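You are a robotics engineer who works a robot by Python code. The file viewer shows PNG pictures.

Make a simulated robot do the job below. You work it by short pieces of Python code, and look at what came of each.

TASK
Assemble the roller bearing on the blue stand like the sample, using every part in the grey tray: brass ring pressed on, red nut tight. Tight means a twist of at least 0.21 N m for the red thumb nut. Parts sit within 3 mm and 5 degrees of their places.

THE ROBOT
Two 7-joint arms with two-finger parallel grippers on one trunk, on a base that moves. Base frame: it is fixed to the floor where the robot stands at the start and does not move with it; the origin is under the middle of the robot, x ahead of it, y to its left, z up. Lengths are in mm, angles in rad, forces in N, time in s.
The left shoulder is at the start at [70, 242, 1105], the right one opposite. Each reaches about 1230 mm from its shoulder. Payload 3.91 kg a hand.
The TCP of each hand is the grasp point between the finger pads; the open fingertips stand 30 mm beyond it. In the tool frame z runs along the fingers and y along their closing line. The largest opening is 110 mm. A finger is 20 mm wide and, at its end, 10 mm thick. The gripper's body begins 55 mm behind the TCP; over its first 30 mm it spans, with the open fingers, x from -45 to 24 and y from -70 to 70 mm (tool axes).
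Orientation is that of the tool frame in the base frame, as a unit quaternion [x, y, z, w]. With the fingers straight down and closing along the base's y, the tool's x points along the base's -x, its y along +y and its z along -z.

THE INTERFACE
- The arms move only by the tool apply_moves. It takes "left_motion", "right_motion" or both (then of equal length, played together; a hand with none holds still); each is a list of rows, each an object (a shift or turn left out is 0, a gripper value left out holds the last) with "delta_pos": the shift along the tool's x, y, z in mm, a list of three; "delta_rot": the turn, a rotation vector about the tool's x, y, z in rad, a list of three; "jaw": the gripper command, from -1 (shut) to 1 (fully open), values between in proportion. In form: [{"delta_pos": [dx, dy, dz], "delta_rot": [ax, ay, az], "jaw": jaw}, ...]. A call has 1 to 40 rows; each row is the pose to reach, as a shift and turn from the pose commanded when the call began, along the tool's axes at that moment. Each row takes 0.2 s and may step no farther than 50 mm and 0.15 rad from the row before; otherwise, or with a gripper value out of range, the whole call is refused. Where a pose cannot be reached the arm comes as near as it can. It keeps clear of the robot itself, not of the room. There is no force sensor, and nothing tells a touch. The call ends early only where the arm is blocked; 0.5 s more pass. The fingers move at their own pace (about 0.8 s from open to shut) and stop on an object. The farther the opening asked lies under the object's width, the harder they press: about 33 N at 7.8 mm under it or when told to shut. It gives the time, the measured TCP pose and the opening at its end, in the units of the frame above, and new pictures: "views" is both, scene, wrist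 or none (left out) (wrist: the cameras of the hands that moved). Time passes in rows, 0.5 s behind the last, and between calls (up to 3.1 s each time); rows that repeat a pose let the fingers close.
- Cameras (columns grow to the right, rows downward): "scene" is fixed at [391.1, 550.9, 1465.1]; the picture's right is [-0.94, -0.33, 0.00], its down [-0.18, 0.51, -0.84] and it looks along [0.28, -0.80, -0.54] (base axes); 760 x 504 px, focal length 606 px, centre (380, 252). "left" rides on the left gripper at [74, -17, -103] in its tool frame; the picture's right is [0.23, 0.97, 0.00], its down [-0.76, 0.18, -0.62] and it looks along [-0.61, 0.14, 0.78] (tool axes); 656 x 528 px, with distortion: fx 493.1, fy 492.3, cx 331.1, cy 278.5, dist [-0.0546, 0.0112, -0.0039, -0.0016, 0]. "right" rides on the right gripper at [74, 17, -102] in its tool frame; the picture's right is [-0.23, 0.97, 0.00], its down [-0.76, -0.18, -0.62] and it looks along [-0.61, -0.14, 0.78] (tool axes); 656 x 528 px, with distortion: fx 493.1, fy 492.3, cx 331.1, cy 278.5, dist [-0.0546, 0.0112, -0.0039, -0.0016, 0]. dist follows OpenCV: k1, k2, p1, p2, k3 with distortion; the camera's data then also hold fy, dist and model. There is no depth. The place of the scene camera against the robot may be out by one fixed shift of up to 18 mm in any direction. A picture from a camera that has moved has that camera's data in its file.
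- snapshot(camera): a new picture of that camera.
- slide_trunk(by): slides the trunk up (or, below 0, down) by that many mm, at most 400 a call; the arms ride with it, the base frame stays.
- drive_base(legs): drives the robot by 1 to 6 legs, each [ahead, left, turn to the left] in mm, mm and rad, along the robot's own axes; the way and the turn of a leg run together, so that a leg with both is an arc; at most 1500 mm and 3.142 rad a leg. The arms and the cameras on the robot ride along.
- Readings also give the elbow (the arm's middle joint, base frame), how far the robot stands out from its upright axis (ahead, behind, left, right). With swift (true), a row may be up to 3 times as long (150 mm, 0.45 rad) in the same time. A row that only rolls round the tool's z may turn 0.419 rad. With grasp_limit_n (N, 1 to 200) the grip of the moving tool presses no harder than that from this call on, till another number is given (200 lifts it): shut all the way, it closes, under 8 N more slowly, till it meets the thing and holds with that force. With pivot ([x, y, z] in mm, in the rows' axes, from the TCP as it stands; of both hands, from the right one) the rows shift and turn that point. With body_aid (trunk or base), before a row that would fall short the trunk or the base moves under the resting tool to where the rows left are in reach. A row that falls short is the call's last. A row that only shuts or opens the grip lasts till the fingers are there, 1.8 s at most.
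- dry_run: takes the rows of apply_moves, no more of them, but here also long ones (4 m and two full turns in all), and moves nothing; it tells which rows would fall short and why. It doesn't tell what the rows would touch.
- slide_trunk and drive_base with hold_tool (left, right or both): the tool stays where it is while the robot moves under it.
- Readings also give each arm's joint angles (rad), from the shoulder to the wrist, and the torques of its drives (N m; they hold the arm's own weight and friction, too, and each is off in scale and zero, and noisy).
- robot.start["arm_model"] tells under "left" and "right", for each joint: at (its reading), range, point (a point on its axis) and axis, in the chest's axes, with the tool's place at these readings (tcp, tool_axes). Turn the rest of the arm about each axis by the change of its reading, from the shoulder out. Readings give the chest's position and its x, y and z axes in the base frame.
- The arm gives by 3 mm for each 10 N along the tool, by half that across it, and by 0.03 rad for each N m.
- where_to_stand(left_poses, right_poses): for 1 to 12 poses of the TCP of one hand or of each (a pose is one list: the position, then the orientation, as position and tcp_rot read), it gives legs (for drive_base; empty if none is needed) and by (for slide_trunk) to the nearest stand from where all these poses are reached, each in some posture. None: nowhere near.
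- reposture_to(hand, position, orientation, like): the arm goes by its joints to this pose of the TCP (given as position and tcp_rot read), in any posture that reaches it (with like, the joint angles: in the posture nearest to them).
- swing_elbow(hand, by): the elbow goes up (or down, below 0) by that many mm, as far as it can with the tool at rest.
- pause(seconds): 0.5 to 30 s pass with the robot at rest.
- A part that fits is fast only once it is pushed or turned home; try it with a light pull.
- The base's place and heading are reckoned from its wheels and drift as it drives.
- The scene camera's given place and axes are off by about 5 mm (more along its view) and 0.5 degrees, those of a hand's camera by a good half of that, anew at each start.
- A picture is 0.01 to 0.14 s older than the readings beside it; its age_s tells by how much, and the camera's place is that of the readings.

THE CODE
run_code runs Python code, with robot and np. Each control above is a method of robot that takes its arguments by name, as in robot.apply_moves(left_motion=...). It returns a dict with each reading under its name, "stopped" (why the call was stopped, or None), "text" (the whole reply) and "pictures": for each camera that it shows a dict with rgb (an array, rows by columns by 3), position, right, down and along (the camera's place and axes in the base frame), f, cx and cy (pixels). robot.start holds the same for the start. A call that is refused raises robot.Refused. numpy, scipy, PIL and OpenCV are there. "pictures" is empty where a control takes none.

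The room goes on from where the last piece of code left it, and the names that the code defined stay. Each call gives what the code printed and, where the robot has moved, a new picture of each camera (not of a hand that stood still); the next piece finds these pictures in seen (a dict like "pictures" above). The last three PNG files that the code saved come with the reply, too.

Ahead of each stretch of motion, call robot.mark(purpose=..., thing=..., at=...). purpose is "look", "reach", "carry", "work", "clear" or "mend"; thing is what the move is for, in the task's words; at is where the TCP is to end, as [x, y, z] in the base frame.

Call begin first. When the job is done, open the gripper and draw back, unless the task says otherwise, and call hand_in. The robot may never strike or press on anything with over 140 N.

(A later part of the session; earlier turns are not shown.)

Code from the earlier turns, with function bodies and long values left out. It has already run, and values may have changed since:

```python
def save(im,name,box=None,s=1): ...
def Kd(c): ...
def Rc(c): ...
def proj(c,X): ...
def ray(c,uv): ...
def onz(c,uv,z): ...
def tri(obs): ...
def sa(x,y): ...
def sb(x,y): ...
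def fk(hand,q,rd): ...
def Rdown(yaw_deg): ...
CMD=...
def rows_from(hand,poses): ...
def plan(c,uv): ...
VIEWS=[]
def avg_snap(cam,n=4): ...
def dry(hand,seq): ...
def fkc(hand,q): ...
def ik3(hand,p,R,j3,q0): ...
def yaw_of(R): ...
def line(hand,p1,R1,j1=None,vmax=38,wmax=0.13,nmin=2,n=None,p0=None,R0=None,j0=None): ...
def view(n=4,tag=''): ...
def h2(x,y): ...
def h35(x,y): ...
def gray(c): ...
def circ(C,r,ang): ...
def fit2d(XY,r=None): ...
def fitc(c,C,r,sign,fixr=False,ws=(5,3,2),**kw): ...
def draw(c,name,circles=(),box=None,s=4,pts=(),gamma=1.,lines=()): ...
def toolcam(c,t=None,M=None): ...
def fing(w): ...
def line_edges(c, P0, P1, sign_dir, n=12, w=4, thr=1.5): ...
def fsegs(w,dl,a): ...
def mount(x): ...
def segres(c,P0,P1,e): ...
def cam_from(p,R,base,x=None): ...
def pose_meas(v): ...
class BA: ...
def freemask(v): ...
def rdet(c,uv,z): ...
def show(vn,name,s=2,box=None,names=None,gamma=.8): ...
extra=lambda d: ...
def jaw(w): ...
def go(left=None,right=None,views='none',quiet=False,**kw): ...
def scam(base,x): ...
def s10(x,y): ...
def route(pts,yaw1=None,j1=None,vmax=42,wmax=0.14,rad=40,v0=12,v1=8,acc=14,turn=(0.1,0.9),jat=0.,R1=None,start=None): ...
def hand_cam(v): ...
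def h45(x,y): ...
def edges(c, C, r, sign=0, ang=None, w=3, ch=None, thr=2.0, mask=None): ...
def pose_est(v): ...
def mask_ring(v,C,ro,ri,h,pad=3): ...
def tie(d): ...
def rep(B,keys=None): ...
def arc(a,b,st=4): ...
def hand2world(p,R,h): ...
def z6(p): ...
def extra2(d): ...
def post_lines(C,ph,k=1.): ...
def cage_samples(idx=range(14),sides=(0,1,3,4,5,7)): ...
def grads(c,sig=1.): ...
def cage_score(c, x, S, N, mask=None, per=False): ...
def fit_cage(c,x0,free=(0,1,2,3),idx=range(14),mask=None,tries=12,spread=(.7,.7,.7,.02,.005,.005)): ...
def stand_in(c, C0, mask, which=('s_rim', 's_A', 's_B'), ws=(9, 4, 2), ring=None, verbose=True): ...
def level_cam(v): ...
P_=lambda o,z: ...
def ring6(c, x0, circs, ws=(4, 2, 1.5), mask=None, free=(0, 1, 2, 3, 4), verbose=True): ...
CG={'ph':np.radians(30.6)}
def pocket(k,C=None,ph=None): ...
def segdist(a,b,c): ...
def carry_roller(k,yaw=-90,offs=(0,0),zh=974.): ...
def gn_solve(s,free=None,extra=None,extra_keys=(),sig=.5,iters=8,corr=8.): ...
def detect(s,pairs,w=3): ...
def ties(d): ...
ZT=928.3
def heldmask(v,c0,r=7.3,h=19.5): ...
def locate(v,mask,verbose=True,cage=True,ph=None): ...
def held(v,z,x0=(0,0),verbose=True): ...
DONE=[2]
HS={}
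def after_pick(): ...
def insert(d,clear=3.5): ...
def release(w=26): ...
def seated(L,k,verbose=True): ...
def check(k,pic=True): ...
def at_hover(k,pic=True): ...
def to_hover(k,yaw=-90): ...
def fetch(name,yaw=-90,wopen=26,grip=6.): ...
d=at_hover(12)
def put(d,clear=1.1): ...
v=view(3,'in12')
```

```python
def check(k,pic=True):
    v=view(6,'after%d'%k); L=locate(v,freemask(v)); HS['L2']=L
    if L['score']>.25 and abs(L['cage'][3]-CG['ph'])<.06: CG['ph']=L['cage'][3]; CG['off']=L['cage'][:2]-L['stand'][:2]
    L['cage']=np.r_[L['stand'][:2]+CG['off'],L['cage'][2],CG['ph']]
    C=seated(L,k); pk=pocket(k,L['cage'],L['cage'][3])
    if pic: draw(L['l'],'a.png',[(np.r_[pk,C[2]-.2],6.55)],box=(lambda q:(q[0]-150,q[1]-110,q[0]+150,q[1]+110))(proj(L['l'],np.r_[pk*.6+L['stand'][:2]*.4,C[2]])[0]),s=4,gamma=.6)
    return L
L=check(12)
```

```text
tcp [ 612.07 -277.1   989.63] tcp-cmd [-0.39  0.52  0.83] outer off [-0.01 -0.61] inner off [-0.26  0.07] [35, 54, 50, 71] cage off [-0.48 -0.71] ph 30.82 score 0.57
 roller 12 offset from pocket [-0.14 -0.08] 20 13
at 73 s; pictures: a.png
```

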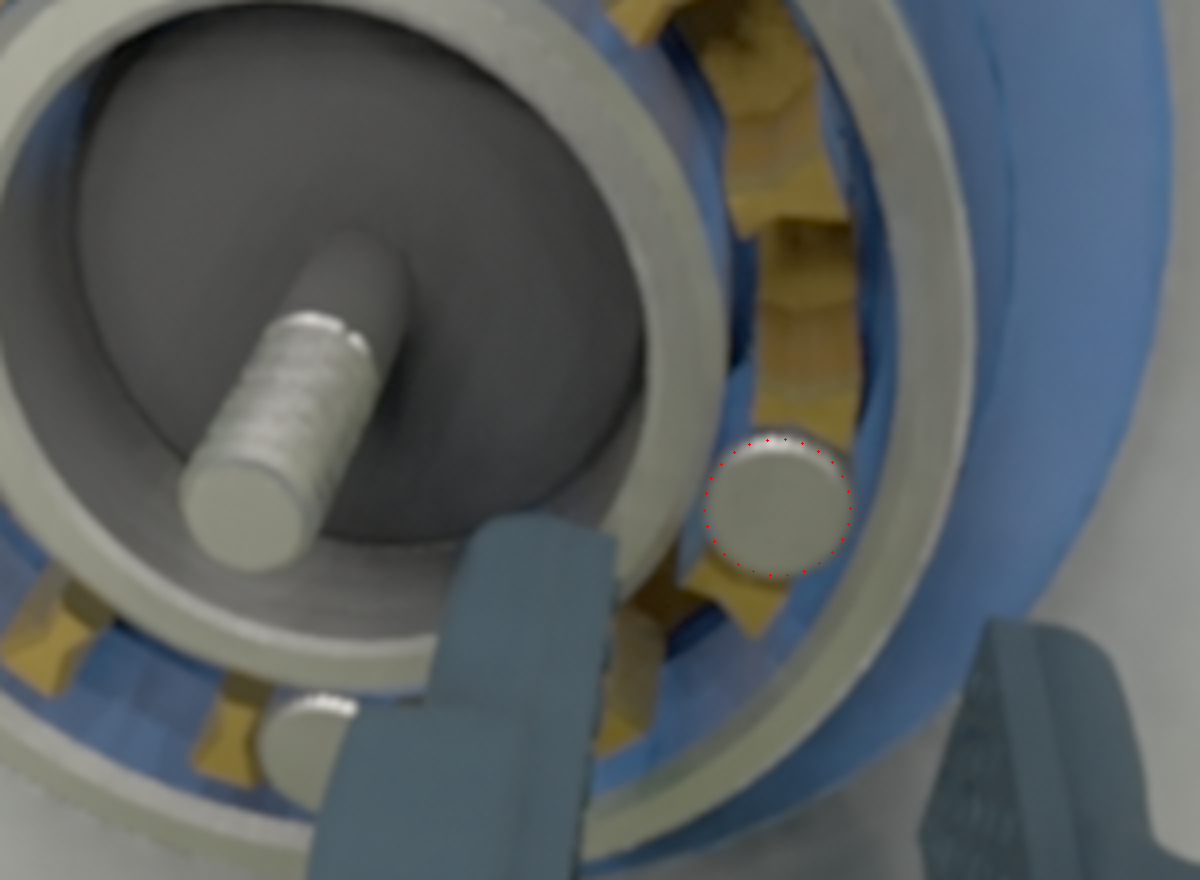

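```python
DONE.append(12); CG['inner']=np.array([-.2,.12])
def step_carry(k,yaw=-90):
    Ct=after_pick()
    assert 12.2<HS['w']<13.4 and abs(Ct[0])<4.5 and abs(Ct[1])<.8, 'bad grip'
    return to_hover(k,yaw)
def step_put(k):
    d=at_hover(k); assert np.linalg.norm(d)<3 and -54<HS['L']['stand'][2]<-44, 'odd hover'
    put(d); return release()
def step_check(k):
    L=check(k); C=seated(L,k,False); pk=pocket(k,L['cage'],L['cage'][3]); ok=np.linalg.norm(C[:2]-pk)<.9
    if ok and k not in DONE: DONE.append(k)
    print('seated' if ok else 'NOT SEATED',sorted(DONE)); return ok
r=fetch('k')
```

```text
t 76.1 pos [655.7, -44.1, 925.8] err [-1.3   1.54 -0.9 ] rot err mrad [-1.4  1.4 -1.4] w 12.9 
  q [1.56, 0.463, -1.524, 1.96, 1.571, -1.614, -0.073] tq [48.04, -0.12, 18.87, 1.02, 0.12, -0.01, 0.08] elb [572.7, 449.7, 1102.3]
at 76 s; pictures: scene, left
```

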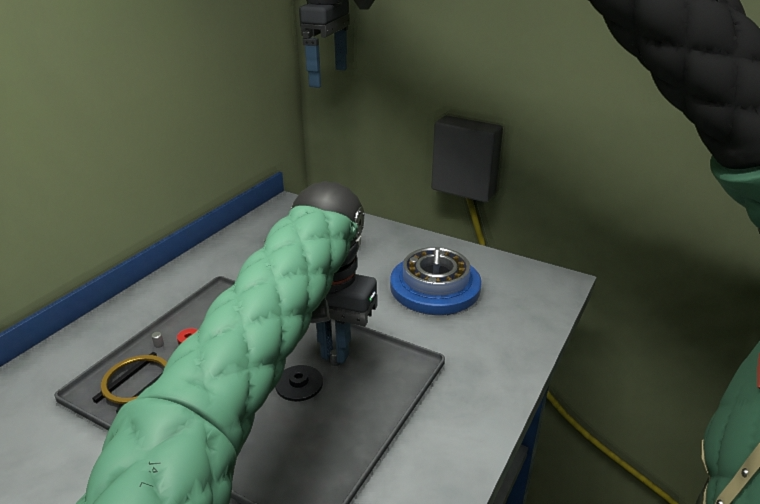

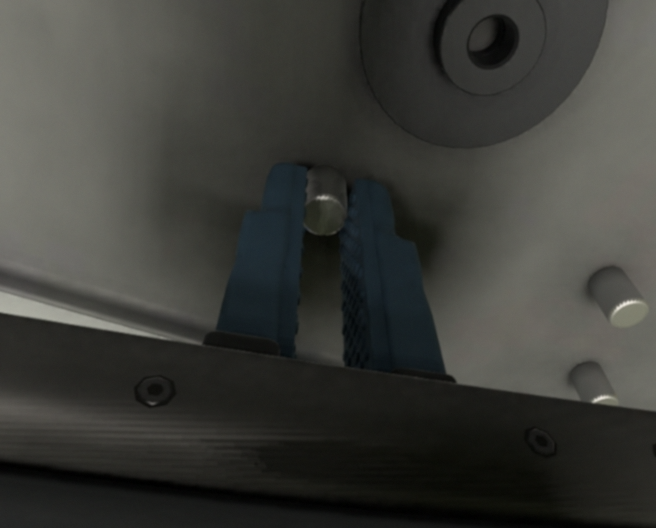

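```python
r=step_carry(5)
```

```text
roller top [  2.22   0.23 -23.93] bottom [  1.27   0.23 -43.13] 19 13 16
 opening 12.9 z in hand -23.93
t 79.3 pos [529.9, -267.0, 975.0] err [-1.31 -0.93 -0.23] rot err mrad [ 1.4  1.4 -1.4] w 12.9 
  q [1.634, 0.04, -1.497, 1.868, 1.644, -1.627, 0.258] tq [45.78, 1.15, 19.21, 1.33, 0.16, 0.16, 0.03] elb [611.5, 227.2, 1143.2]
at 79 s; pictures: scene, left
```

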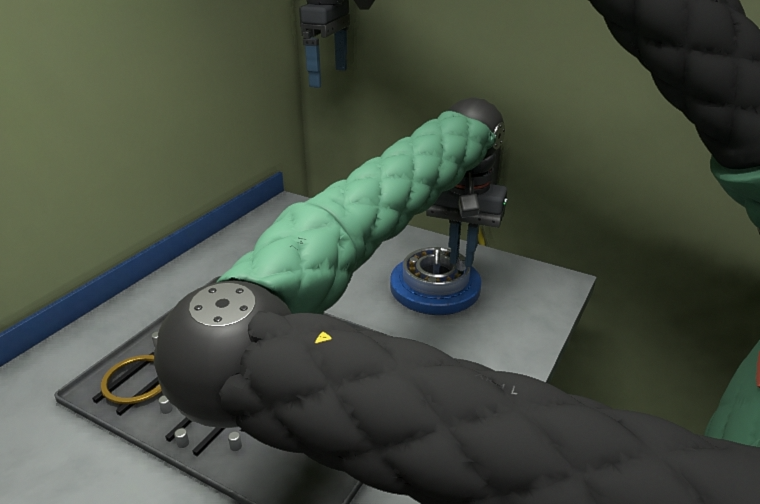

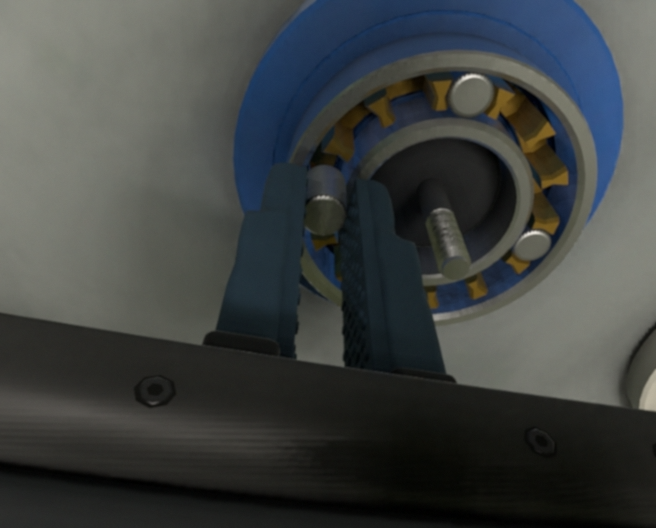

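```python
r=step_put(5)
```

```text
tcp [ 529.92 -266.39  975.12] tcp-cmd [-1.29 -0.31 -0.1 ] outer off [-0.05 -0.69] inner off [-0.26  0.09] [38, 62, 56, 52] cage off [-0.14 -0.86] ph 30.97 score 0.57
 gap 14.34 gap mid - pocket 0.05 roller top [2.19 0.01] bottom-top [-0.78  0.04] [19, 13, 22] -> shift [0.8  0.28] ring top z -46.82
t 80.4 pos [531.0, -264.9, 958.6] err [-1.02  0.89 -0.86] rot err mrad [ 0.   2.8 -1.4] w 12.9 
  q [1.616, 0.042, -1.513, 1.869, 1.625, -1.614, 0.257] tq [47.0, 0.87, 19.44, 0.52, -0.04, -0.03, 0.1] elb [609.0, 229.4, 1131.6]
t 81.7 pos [531.6, -265.5, 990.4] err [-0.42  0.29  0.94] rot err mrad [ 0.   2.8 -1.4] w 25.9 
  q [1.658, 0.042, -1.485, 1.859, 1.674, -1.632, 0.253] tq [45.59, 1.18, 18.36, -0.13, 0.18, -0.05, -0.02] elb [610.5, 229.4, 1154.3]
at 82 s; pictures: scene, left, a.png
```

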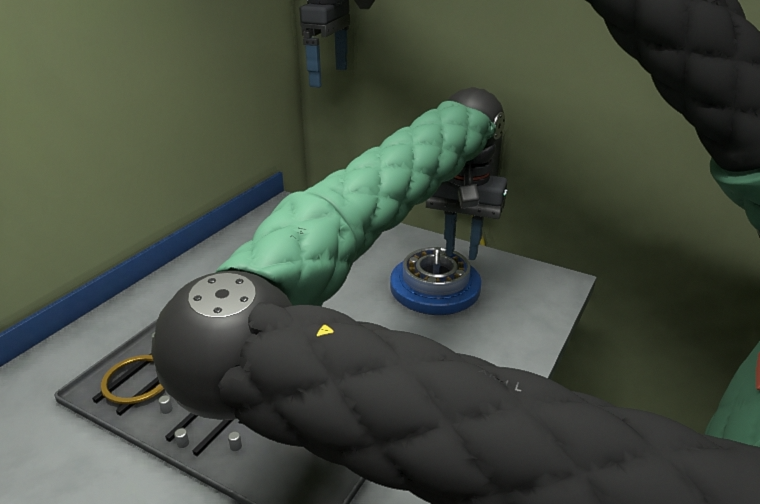

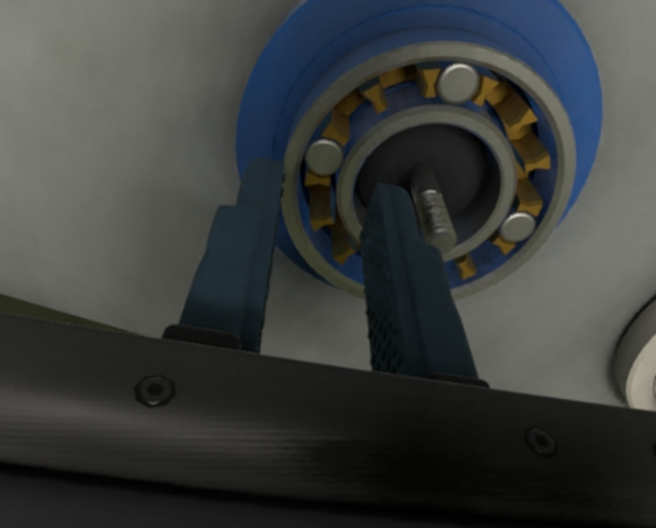

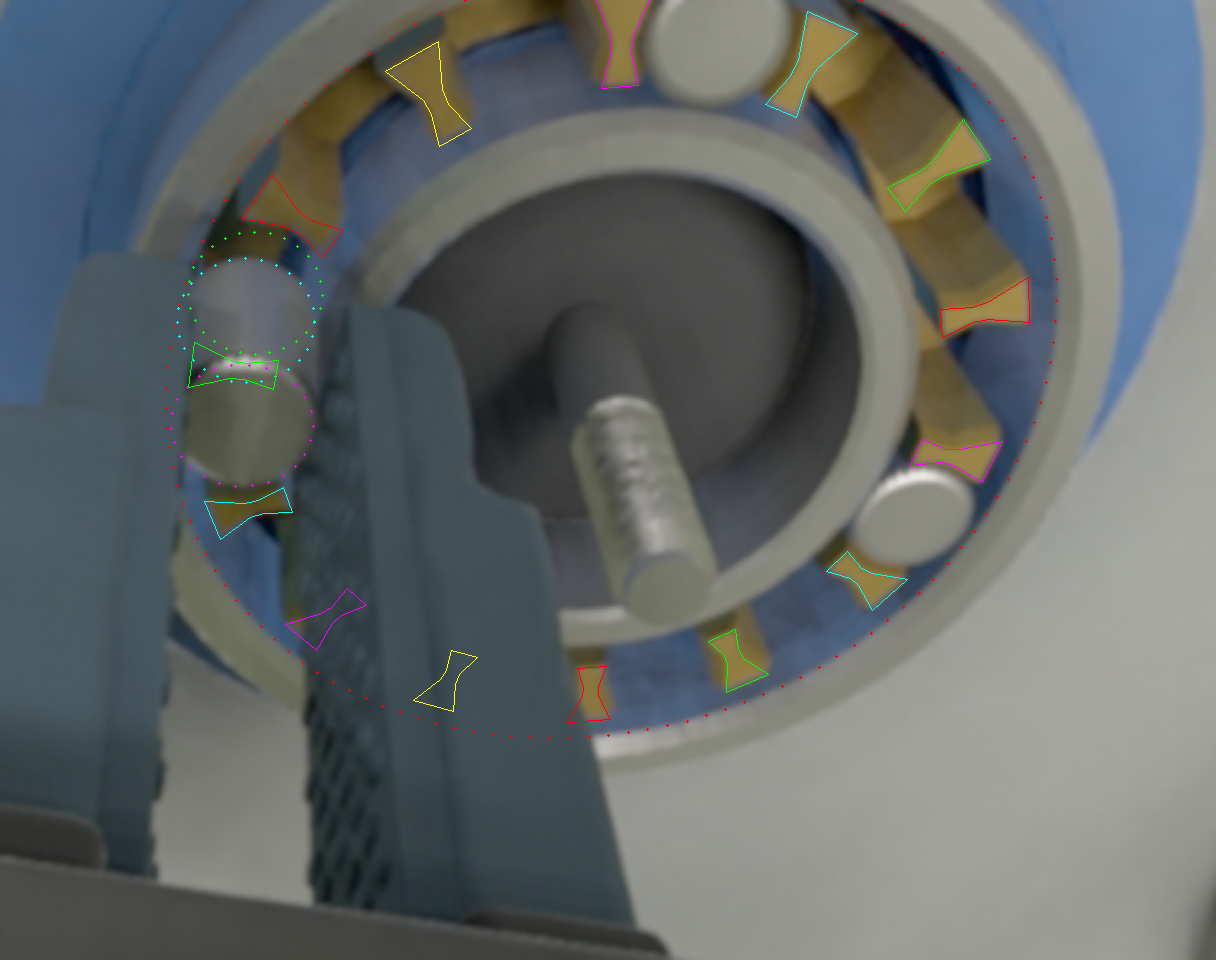

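```python
if step_check(5): r=fetch('f')
```

```text
tcp [ 531.19 -265.25  989.49] tcp-cmd [-0.83  0.54  0.02] outer off [-0.04 -0.69] inner off [-0.22  0.11] [40, 72, 63, 64] cage off [ 0.1 -0.5] ph 30.51 score 0.70
 roller 5 offset from pocket [ 0.34 -0.38] 20 13
seated [2, 5, 9, 12]
t 84.8 pos [790.7, -108.5, 926.5] err [-0.15  2.   -0.2 ] rot err mrad [ 4.2  7.1 -2.8] w 12.9 
  q [1.573, 0.284, -1.536, 1.562, 1.566, -1.606, -0.295] tq [54.03, 0.14, 19.43, 1.39, 0.07, 0.14, -0.02] elb [599.7, 356.2, 1110.3]
at 85 s; pictures: scene, left, a.png
```

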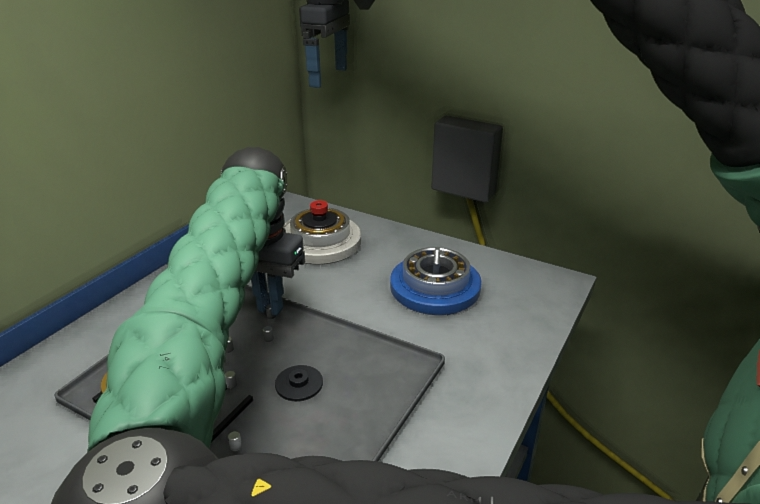

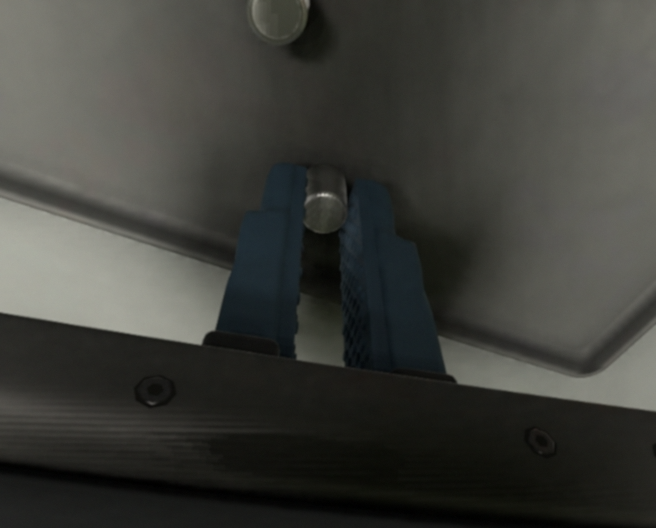

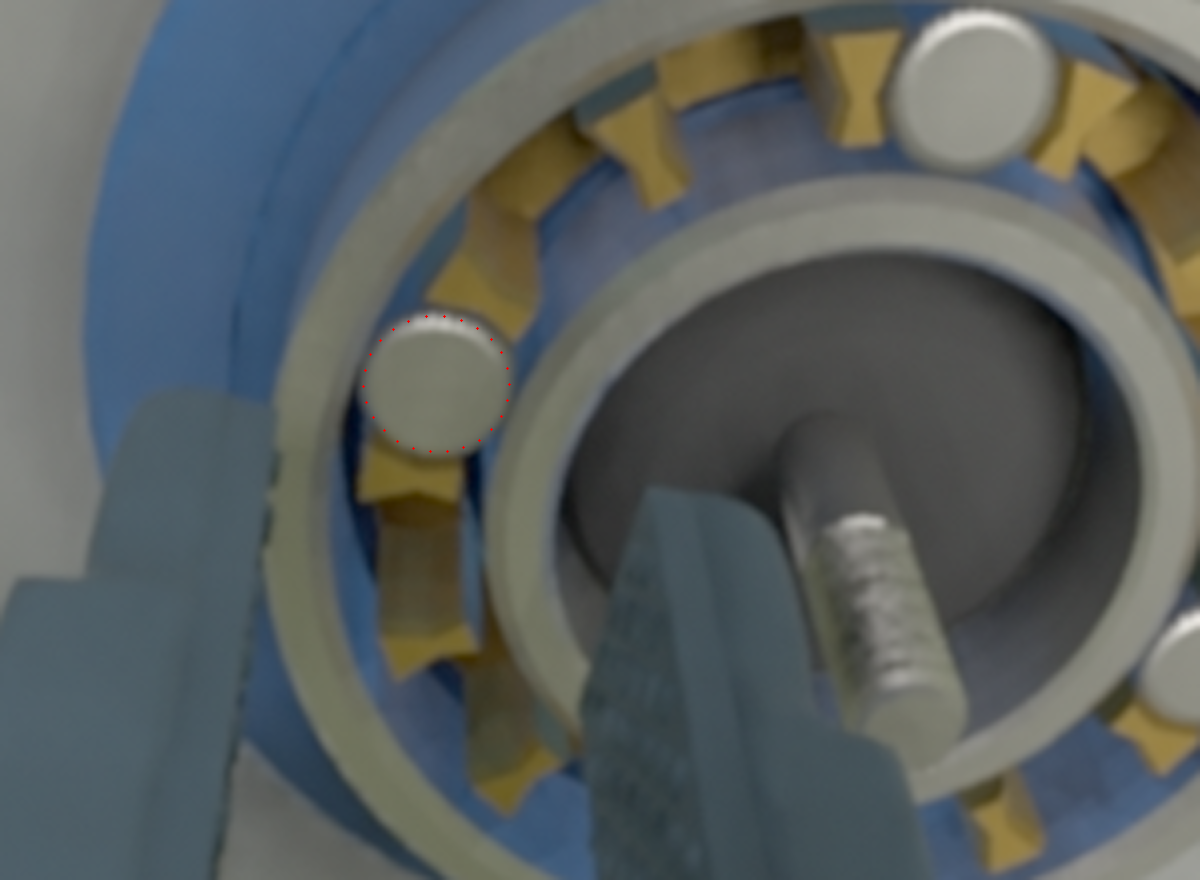

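```python
r=step_carry(1)
```

```text
roller top [  1.87   0.15 -24.72] bottom [  1.02  -0.03 -43.92] 19 15 19
 opening 12.9 z in hand -24.72
t 87.2 pos [585.9, -234.0, 974.4] err [-1.33 -0.65 -1.62] rot err mrad [ 4.2  4.2 -2.8] w 12.9 
  q [1.628, 0.112, -1.499, 1.826, 1.639, -1.634, 0.147] tq [48.58, 1.27, 19.27, 0.9, 0.11, 0.17, -0.01] elb [609.5, 265.9, 1141.3]
at 87 s; pictures: scene, left
```

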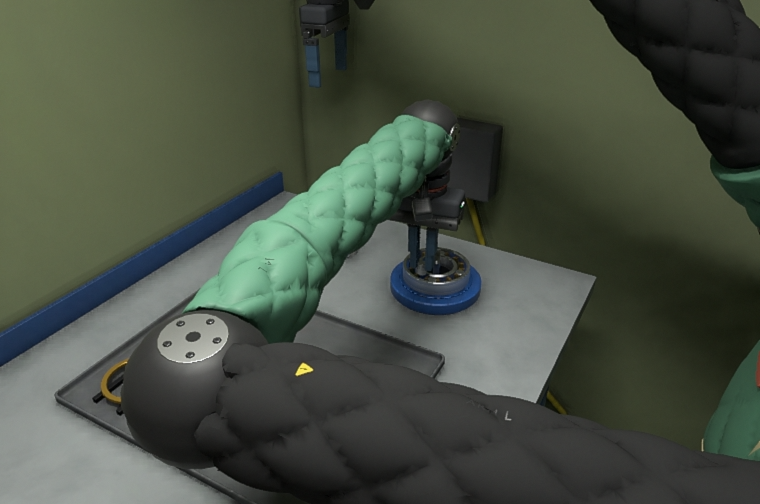

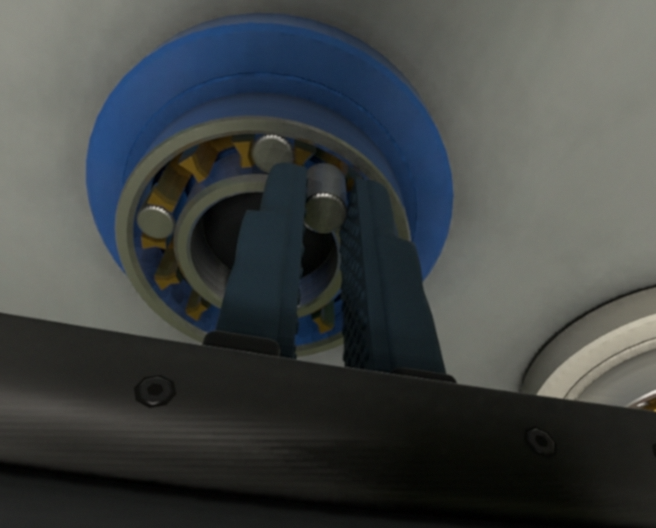

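```python
r=step_put(1)
```

```text
tcp [ 586.19 -233.43  975.59] tcp-cmd [-1.04 -0.08 -0.43] outer off [-0.01 -0.54] inner off [-0.25  0.15] [57, 46, 49, 30] cage off [-0.14 -0.5 ] ph 30.65 score 0.41
 gap 14.05 gap mid - pocket 0.28 roller top [1.92 0.07] bottom-top [-0.67 -0.22] [16, 13, 22] -> shift [0.08 0.58] ring top z -47.29
t 88.3 pos [586.3, -231.6, 958.9] err [-1.01  1.17 -0.76] rot err mrad [ 1.4  4.2 -2.8] w 12.8 
  q [1.613, 0.113, -1.513, 1.829, 1.618, -1.621, 0.147] tq [47.1, 1.25, 18.89, 1.47, 0.07, 0.0, 0.05] elb [610.0, 268.8, 1129.8]
t 89.6 pos [585.0, -232.6, 988.5] err [-2.31  0.17 -1.16] rot err mrad [ 1.4  4.2 -2.8] w 25.9 
  q [1.637, 0.112, -1.482, 1.822, 1.653, -1.649, 0.143] tq [46.95, 0.08, 18.7, -0.01, 0.11, -0.04, -0.06] elb [608.8, 265.9, 1142.5]
at 90 s; pictures: scene, left, a.png
```

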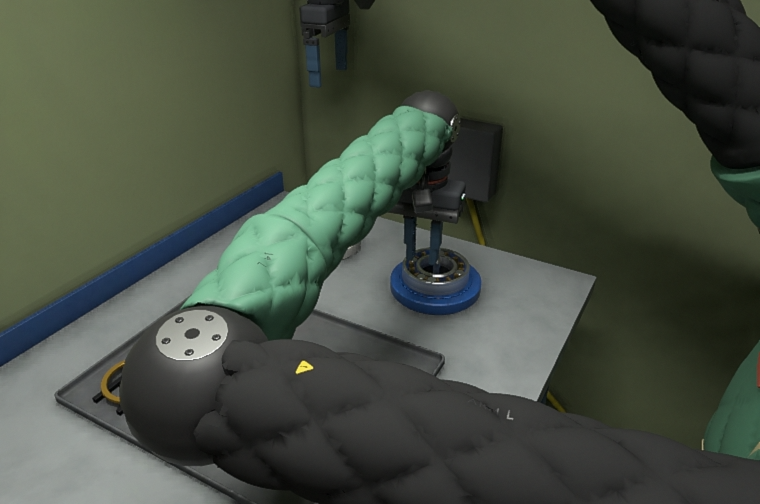

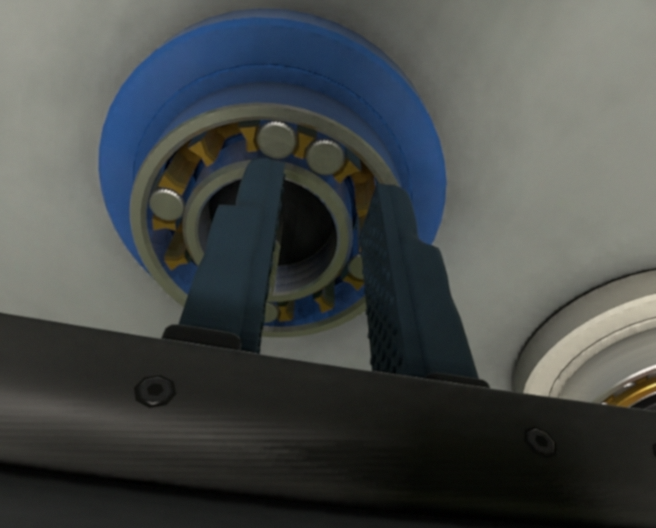

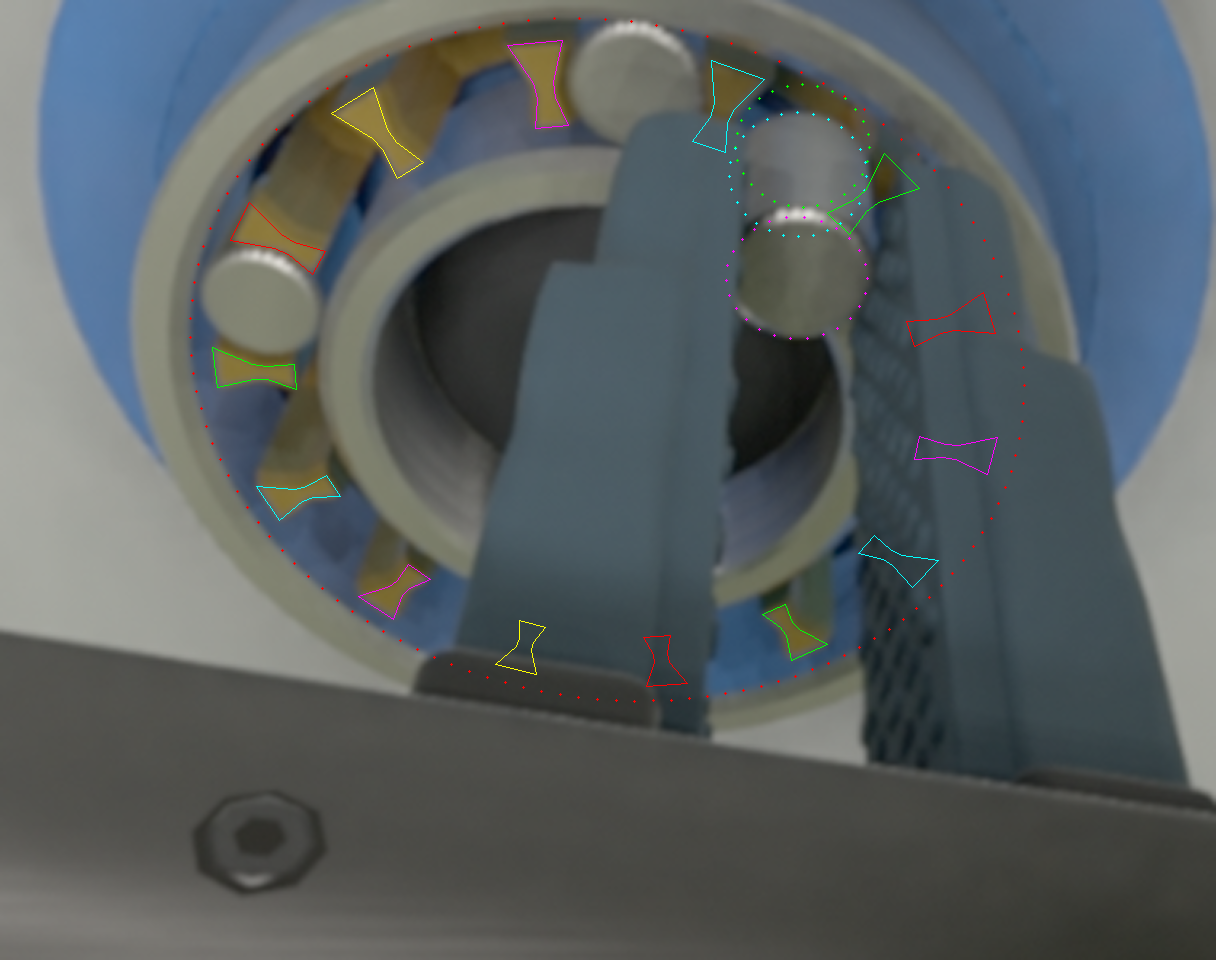

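```python
if step_check(1): r=fetch('e')
```

```text
tcp [ 586.08 -232.45  989.17] tcp-cmd [-1.22  0.32 -0.49] outer off [0.9  0.02] inner off [-0.16 -0.  ] [57, 53, 50, 41] cage off [ 0.01 -0.09] ph 30.44 score 0.56
 roller 1 offset from pocket [ 0.09 -0.21] 20 7
seated [1, 2, 5, 9, 12]
t 92.9 pos [770.7, -61.0, 926.2] err [ 1.36 -0.07 -0.5 ] rot err mrad [ 4.2  7.1 -2.8] w 13.2 
  q [1.576, 0.38, -1.541, 1.674, 1.573, -1.604, -0.281] tq [52.8, -0.06, 19.72, 1.61, 0.14, 0.02, 0.05] elb [586.0, 409.2, 1107.5]
at 93 s; pictures: scene, left, a.png
```

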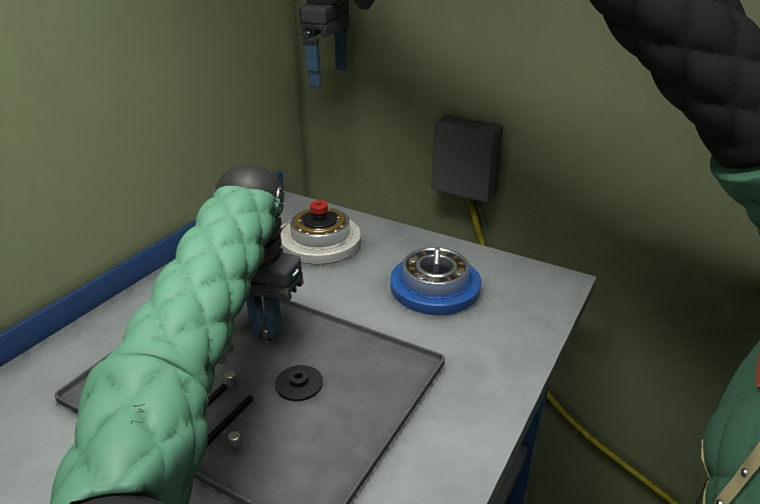

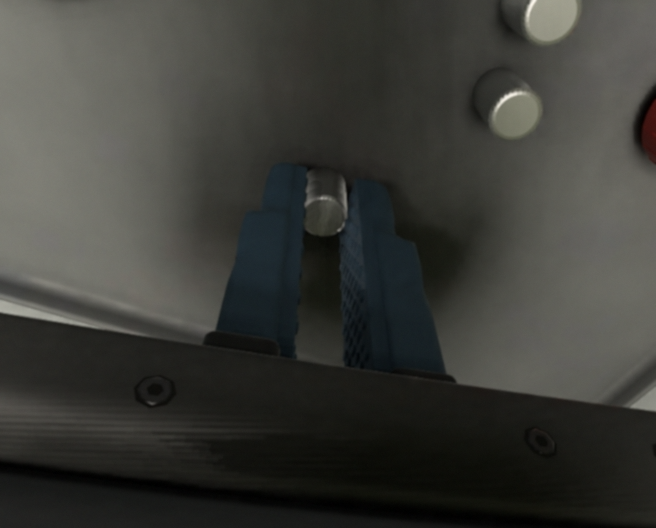

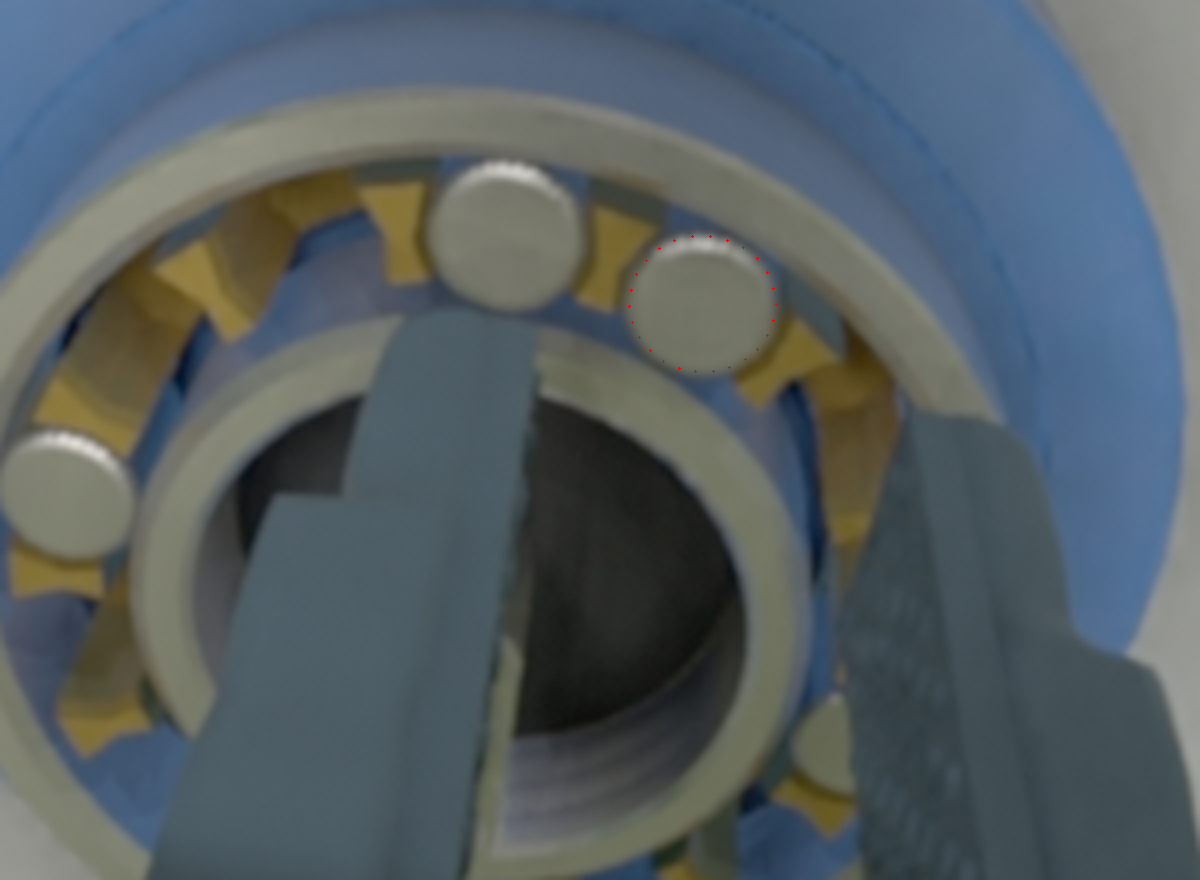

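```python
def step_put(k):
    d=at_hover(k); L=HS['L']; er=HS['er']
    assert np.linalg.norm(d)<3 and -54<L['stand'][2]<-44, 'odd hover'
    inner=L['stand'][:2]+CG['inner']; gap=(L['outer']-inner)@er+14.6
    if gap<14.1:
        rb=hand2world(np.zeros(3),L['R'],HS['Ct']+[-.95,0,0])[:2]; cur=(rb+d-inner)@er; d=d+er*max(0,41.1-cur); print(' narrow gap: radius',round(cur,2),'->',d)
    put(d,clear=2.0); return release(24)
CG['inner']=np.array([-.2,.08])
r=step_carry(6)
```

```text
roller top [  2.34   0.15 -23.74] bottom [  1.7    0.08 -42.94] 19 14 20
 opening 13.2 z in hand -23.74
t 96.4 pos [532.7, -281.6, 975.2] err [-0.48  1.92  0.16] rot err mrad [ 4.2  7.1 -2.8] w 13.2 
  q [1.634, 0.01, -1.499, 1.831, 1.646, -1.627, 0.251] tq [46.52, 1.74, 19.12, 0.02, 0.25, -0.03, -0.01] elb [607.5, 211.0, 1143.8]
at 96 s; pictures: scene, left
```

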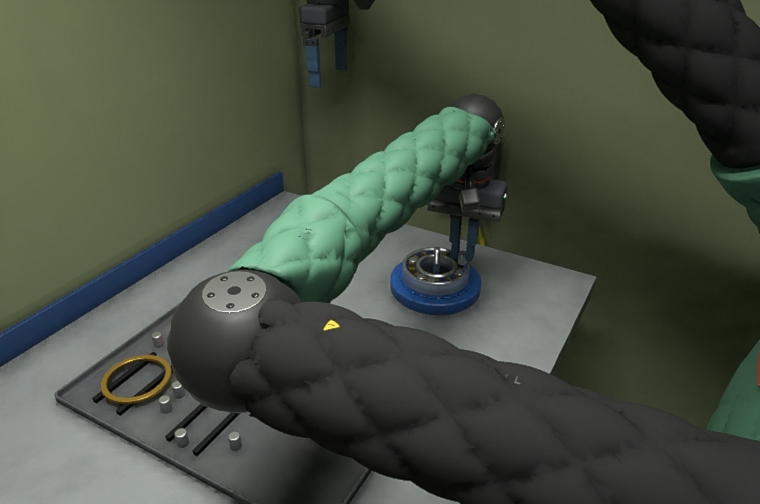

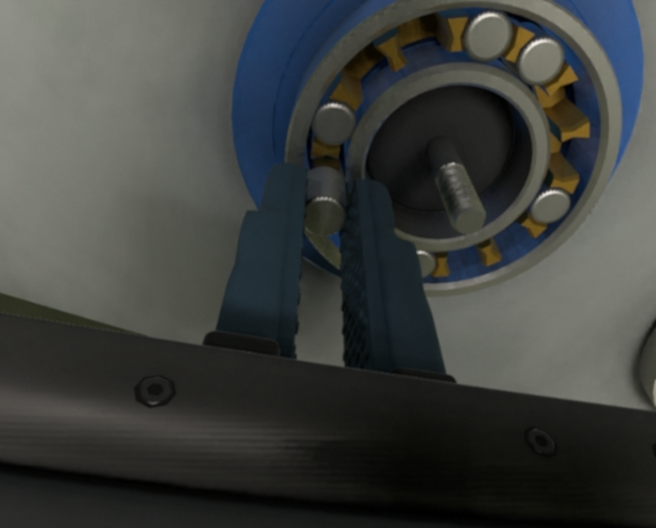

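```python
r=step_put(6)
```

```text
tcp [ 532.56 -282.91  975.26] tcp-cmd [-0.62  0.61  0.21] outer off [ 0.94 -0.15] inner off [-0.07 -0.  ] [27, 63, 49, 68] cage off [ 0.45 -0.02] ph 30.63 score 0.65
 gap 13.59 gap mid - pocket 0.08 roller top [2.56 0.23] bottom-top [-0.74 -0.22] [13, 13, 21] -> shift [ 0.21 -0.08] ring top z -46.96
 narrow gap: radius 40.66 -> [-0.21 -0.21]
t 98.4 pos [532.7, -283.1, 958.6] err [-0.27  0.63 -1.57] rot err mrad [7.1 4.2 0. ] w 13.2 
  q [1.618, 0.01, -1.517, 1.833, 1.625, -1.616, 0.253] tq [45.49, -0.16, 18.68, 1.53, 0.24, 0.45, -0.01] elb [608.7, 211.8, 1131.7]
t 99.7 pos [531.0, -283.4, 989.2] err [-1.97  0.33 -0.97] rot err mrad [-1.4 -1.4  0. ] w 23.8 
  q [1.648, 0.01, -1.489, 1.827, 1.656, -1.63, 0.251] tq [46.67, 0.74, 19.42, 0.16, 0.09, -0.05, 0.09] elb [608.4, 212.6, 1151.1]
at 100 s; pictures: scene, left, a.png
```

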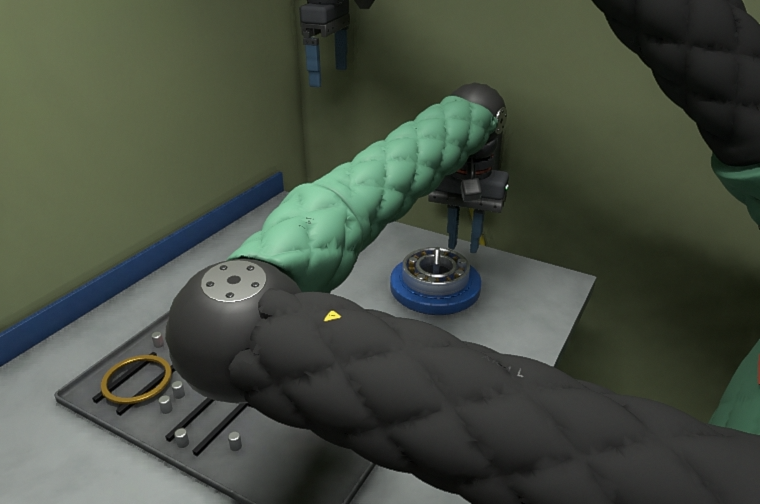

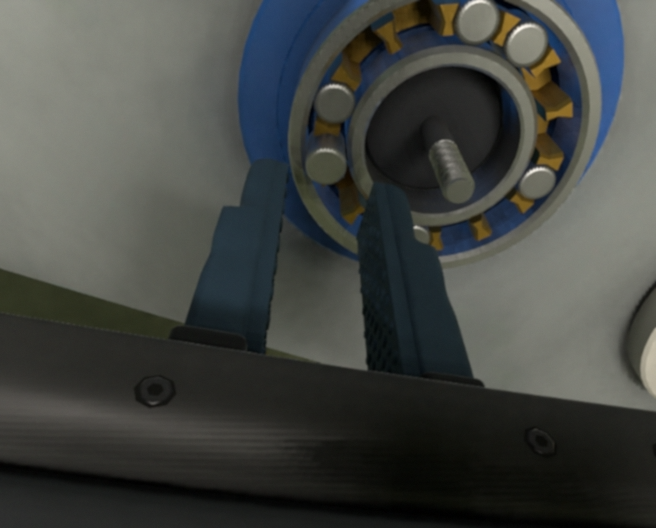

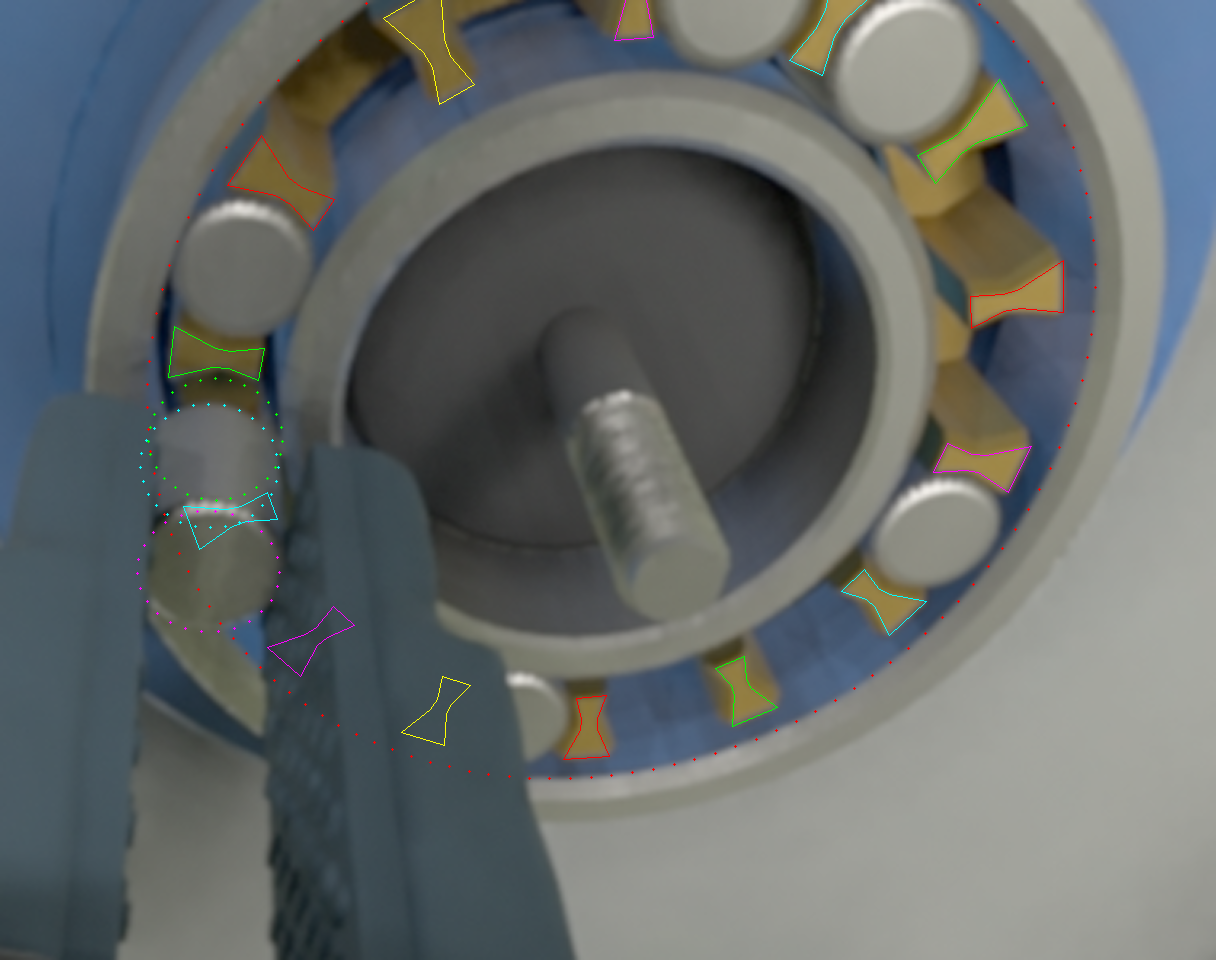

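```python
if step_check(6): r=fetch('g',wopen=24)
```

```text
tcp [ 532.28 -284.01  990.87] tcp-cmd [-0.69 -0.28  0.7 ] outer off [ 0.71 -0.24] inner off [0.32 0.04] [31, 61, 51, 76] cage off [ 0.54 -0.25] ph 30.57 score 0.69
 roller 6 offset from pocket [-1.67 -0.94] 2 1
NOT SEATED [1, 2, 5, 9, 12]
at 100 s; pictures: a.png
```

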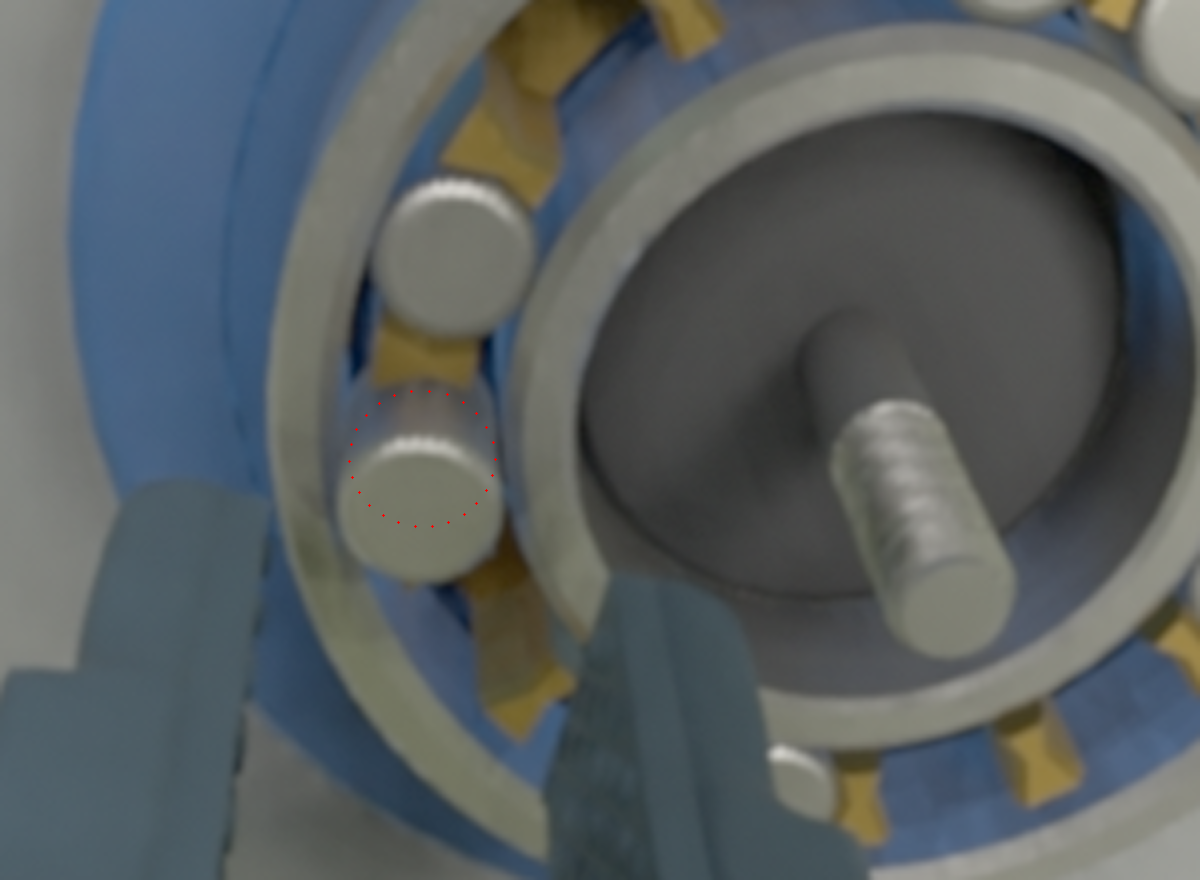

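```python
def press_roller(k):
    L=HS['L2']; pk=pocket(k,L['cage'],L['cage'][3]); p0=CMD['left'][0].copy(); Rg=CMD['left'][1]
    D=p0[2]-(ZT+30+.6); d=np.r_[np.clip(pk,-2,2)*0,0]
    robot.mark(purpose='mend',thing='roller',at=(p0+d-[0,0,D]).tolist())
    go([(p0+d-[0,0,D*a],Rg,jaw(2)) for a in (.18,.42,.62,.76,.87,.95,1)])
    p0=CMD['left'][0].copy()
    robot.mark(purpose='clear',thing='roller',at=(p0+[0,0,30]).tolist())
    return go([(p0+[0,0,10],Rg,None),(p0+[0,0,30],Rg,jaw(24))])
r=press_roller(6)
```

```text
t 101.3 pos [531.8, -282.8, 958.5] err [-1.17  0.93 -0.4 ] rot err mrad [-1.4  1.4  0. ] w 0.1 
  q [1.616, 0.012, -1.518, 1.836, 1.618, -1.609, 0.253] tq [44.59, 1.63, 17.74, 1.41, 0.14, 0.13, 0.02] elb [610.5, 211.5, 1132.1]
t 102.3 pos [532.2, -283.5, 986.2] err [-0.77  0.23 -2.7 ] rot err mrad [1.4 1.4 0. ] w 23.9 
  q [1.641, 0.009, -1.485, 1.829, 1.651, -1.635, 0.253] tq [45.65, 0.74, 18.74, 0.47, -0.02, 0.1, -0.02] elb [610.8, 210.0, 1146.6]
at 102 s; pictures: scene
```

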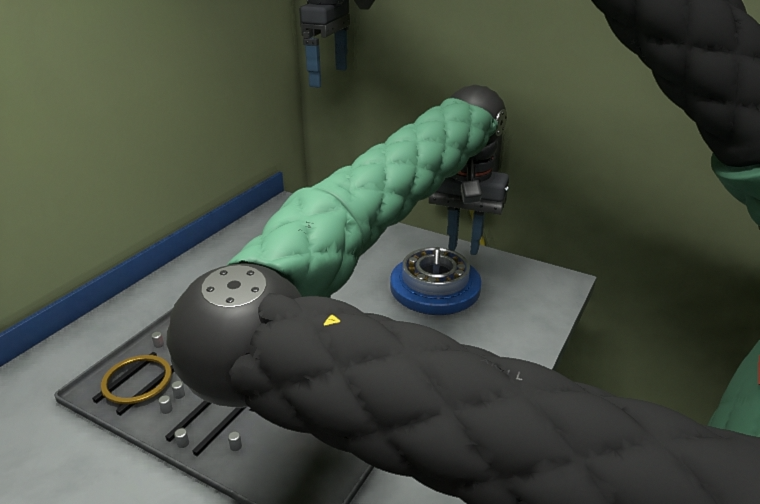

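```python
if step_check(6): r=fetch('g',wopen=24)
```

```text
tcp [ 531.55 -283.66  988.03] tcp-cmd [-1.42  0.08 -0.87] outer off [ 0.69 -0.27] inner off [0.19 0.07] [33, 69, 52, 76] cage off [ 0.49 -0.23] ph 30.54 score 0.71
 roller 6 offset from pocket [ 0.49 -0.06] 20 9
seated [1, 2, 5, 6, 9, 12]
t 106.2 pos [810.3, -18.5, 926.8] err [-2.52  2.16  0.1 ] rot err mrad [ 0.   5.7 -2.8] w 13.0 
  q [1.564, 0.422, -1.525, 1.611, 1.56, -1.611, -0.384] tq [54.4, 1.17, 19.87, 2.6, 0.12, 0.0, 0.02] elb [579.0, 430.9, 1104.5]
at 106 s; pictures: scene, left, a.png
```

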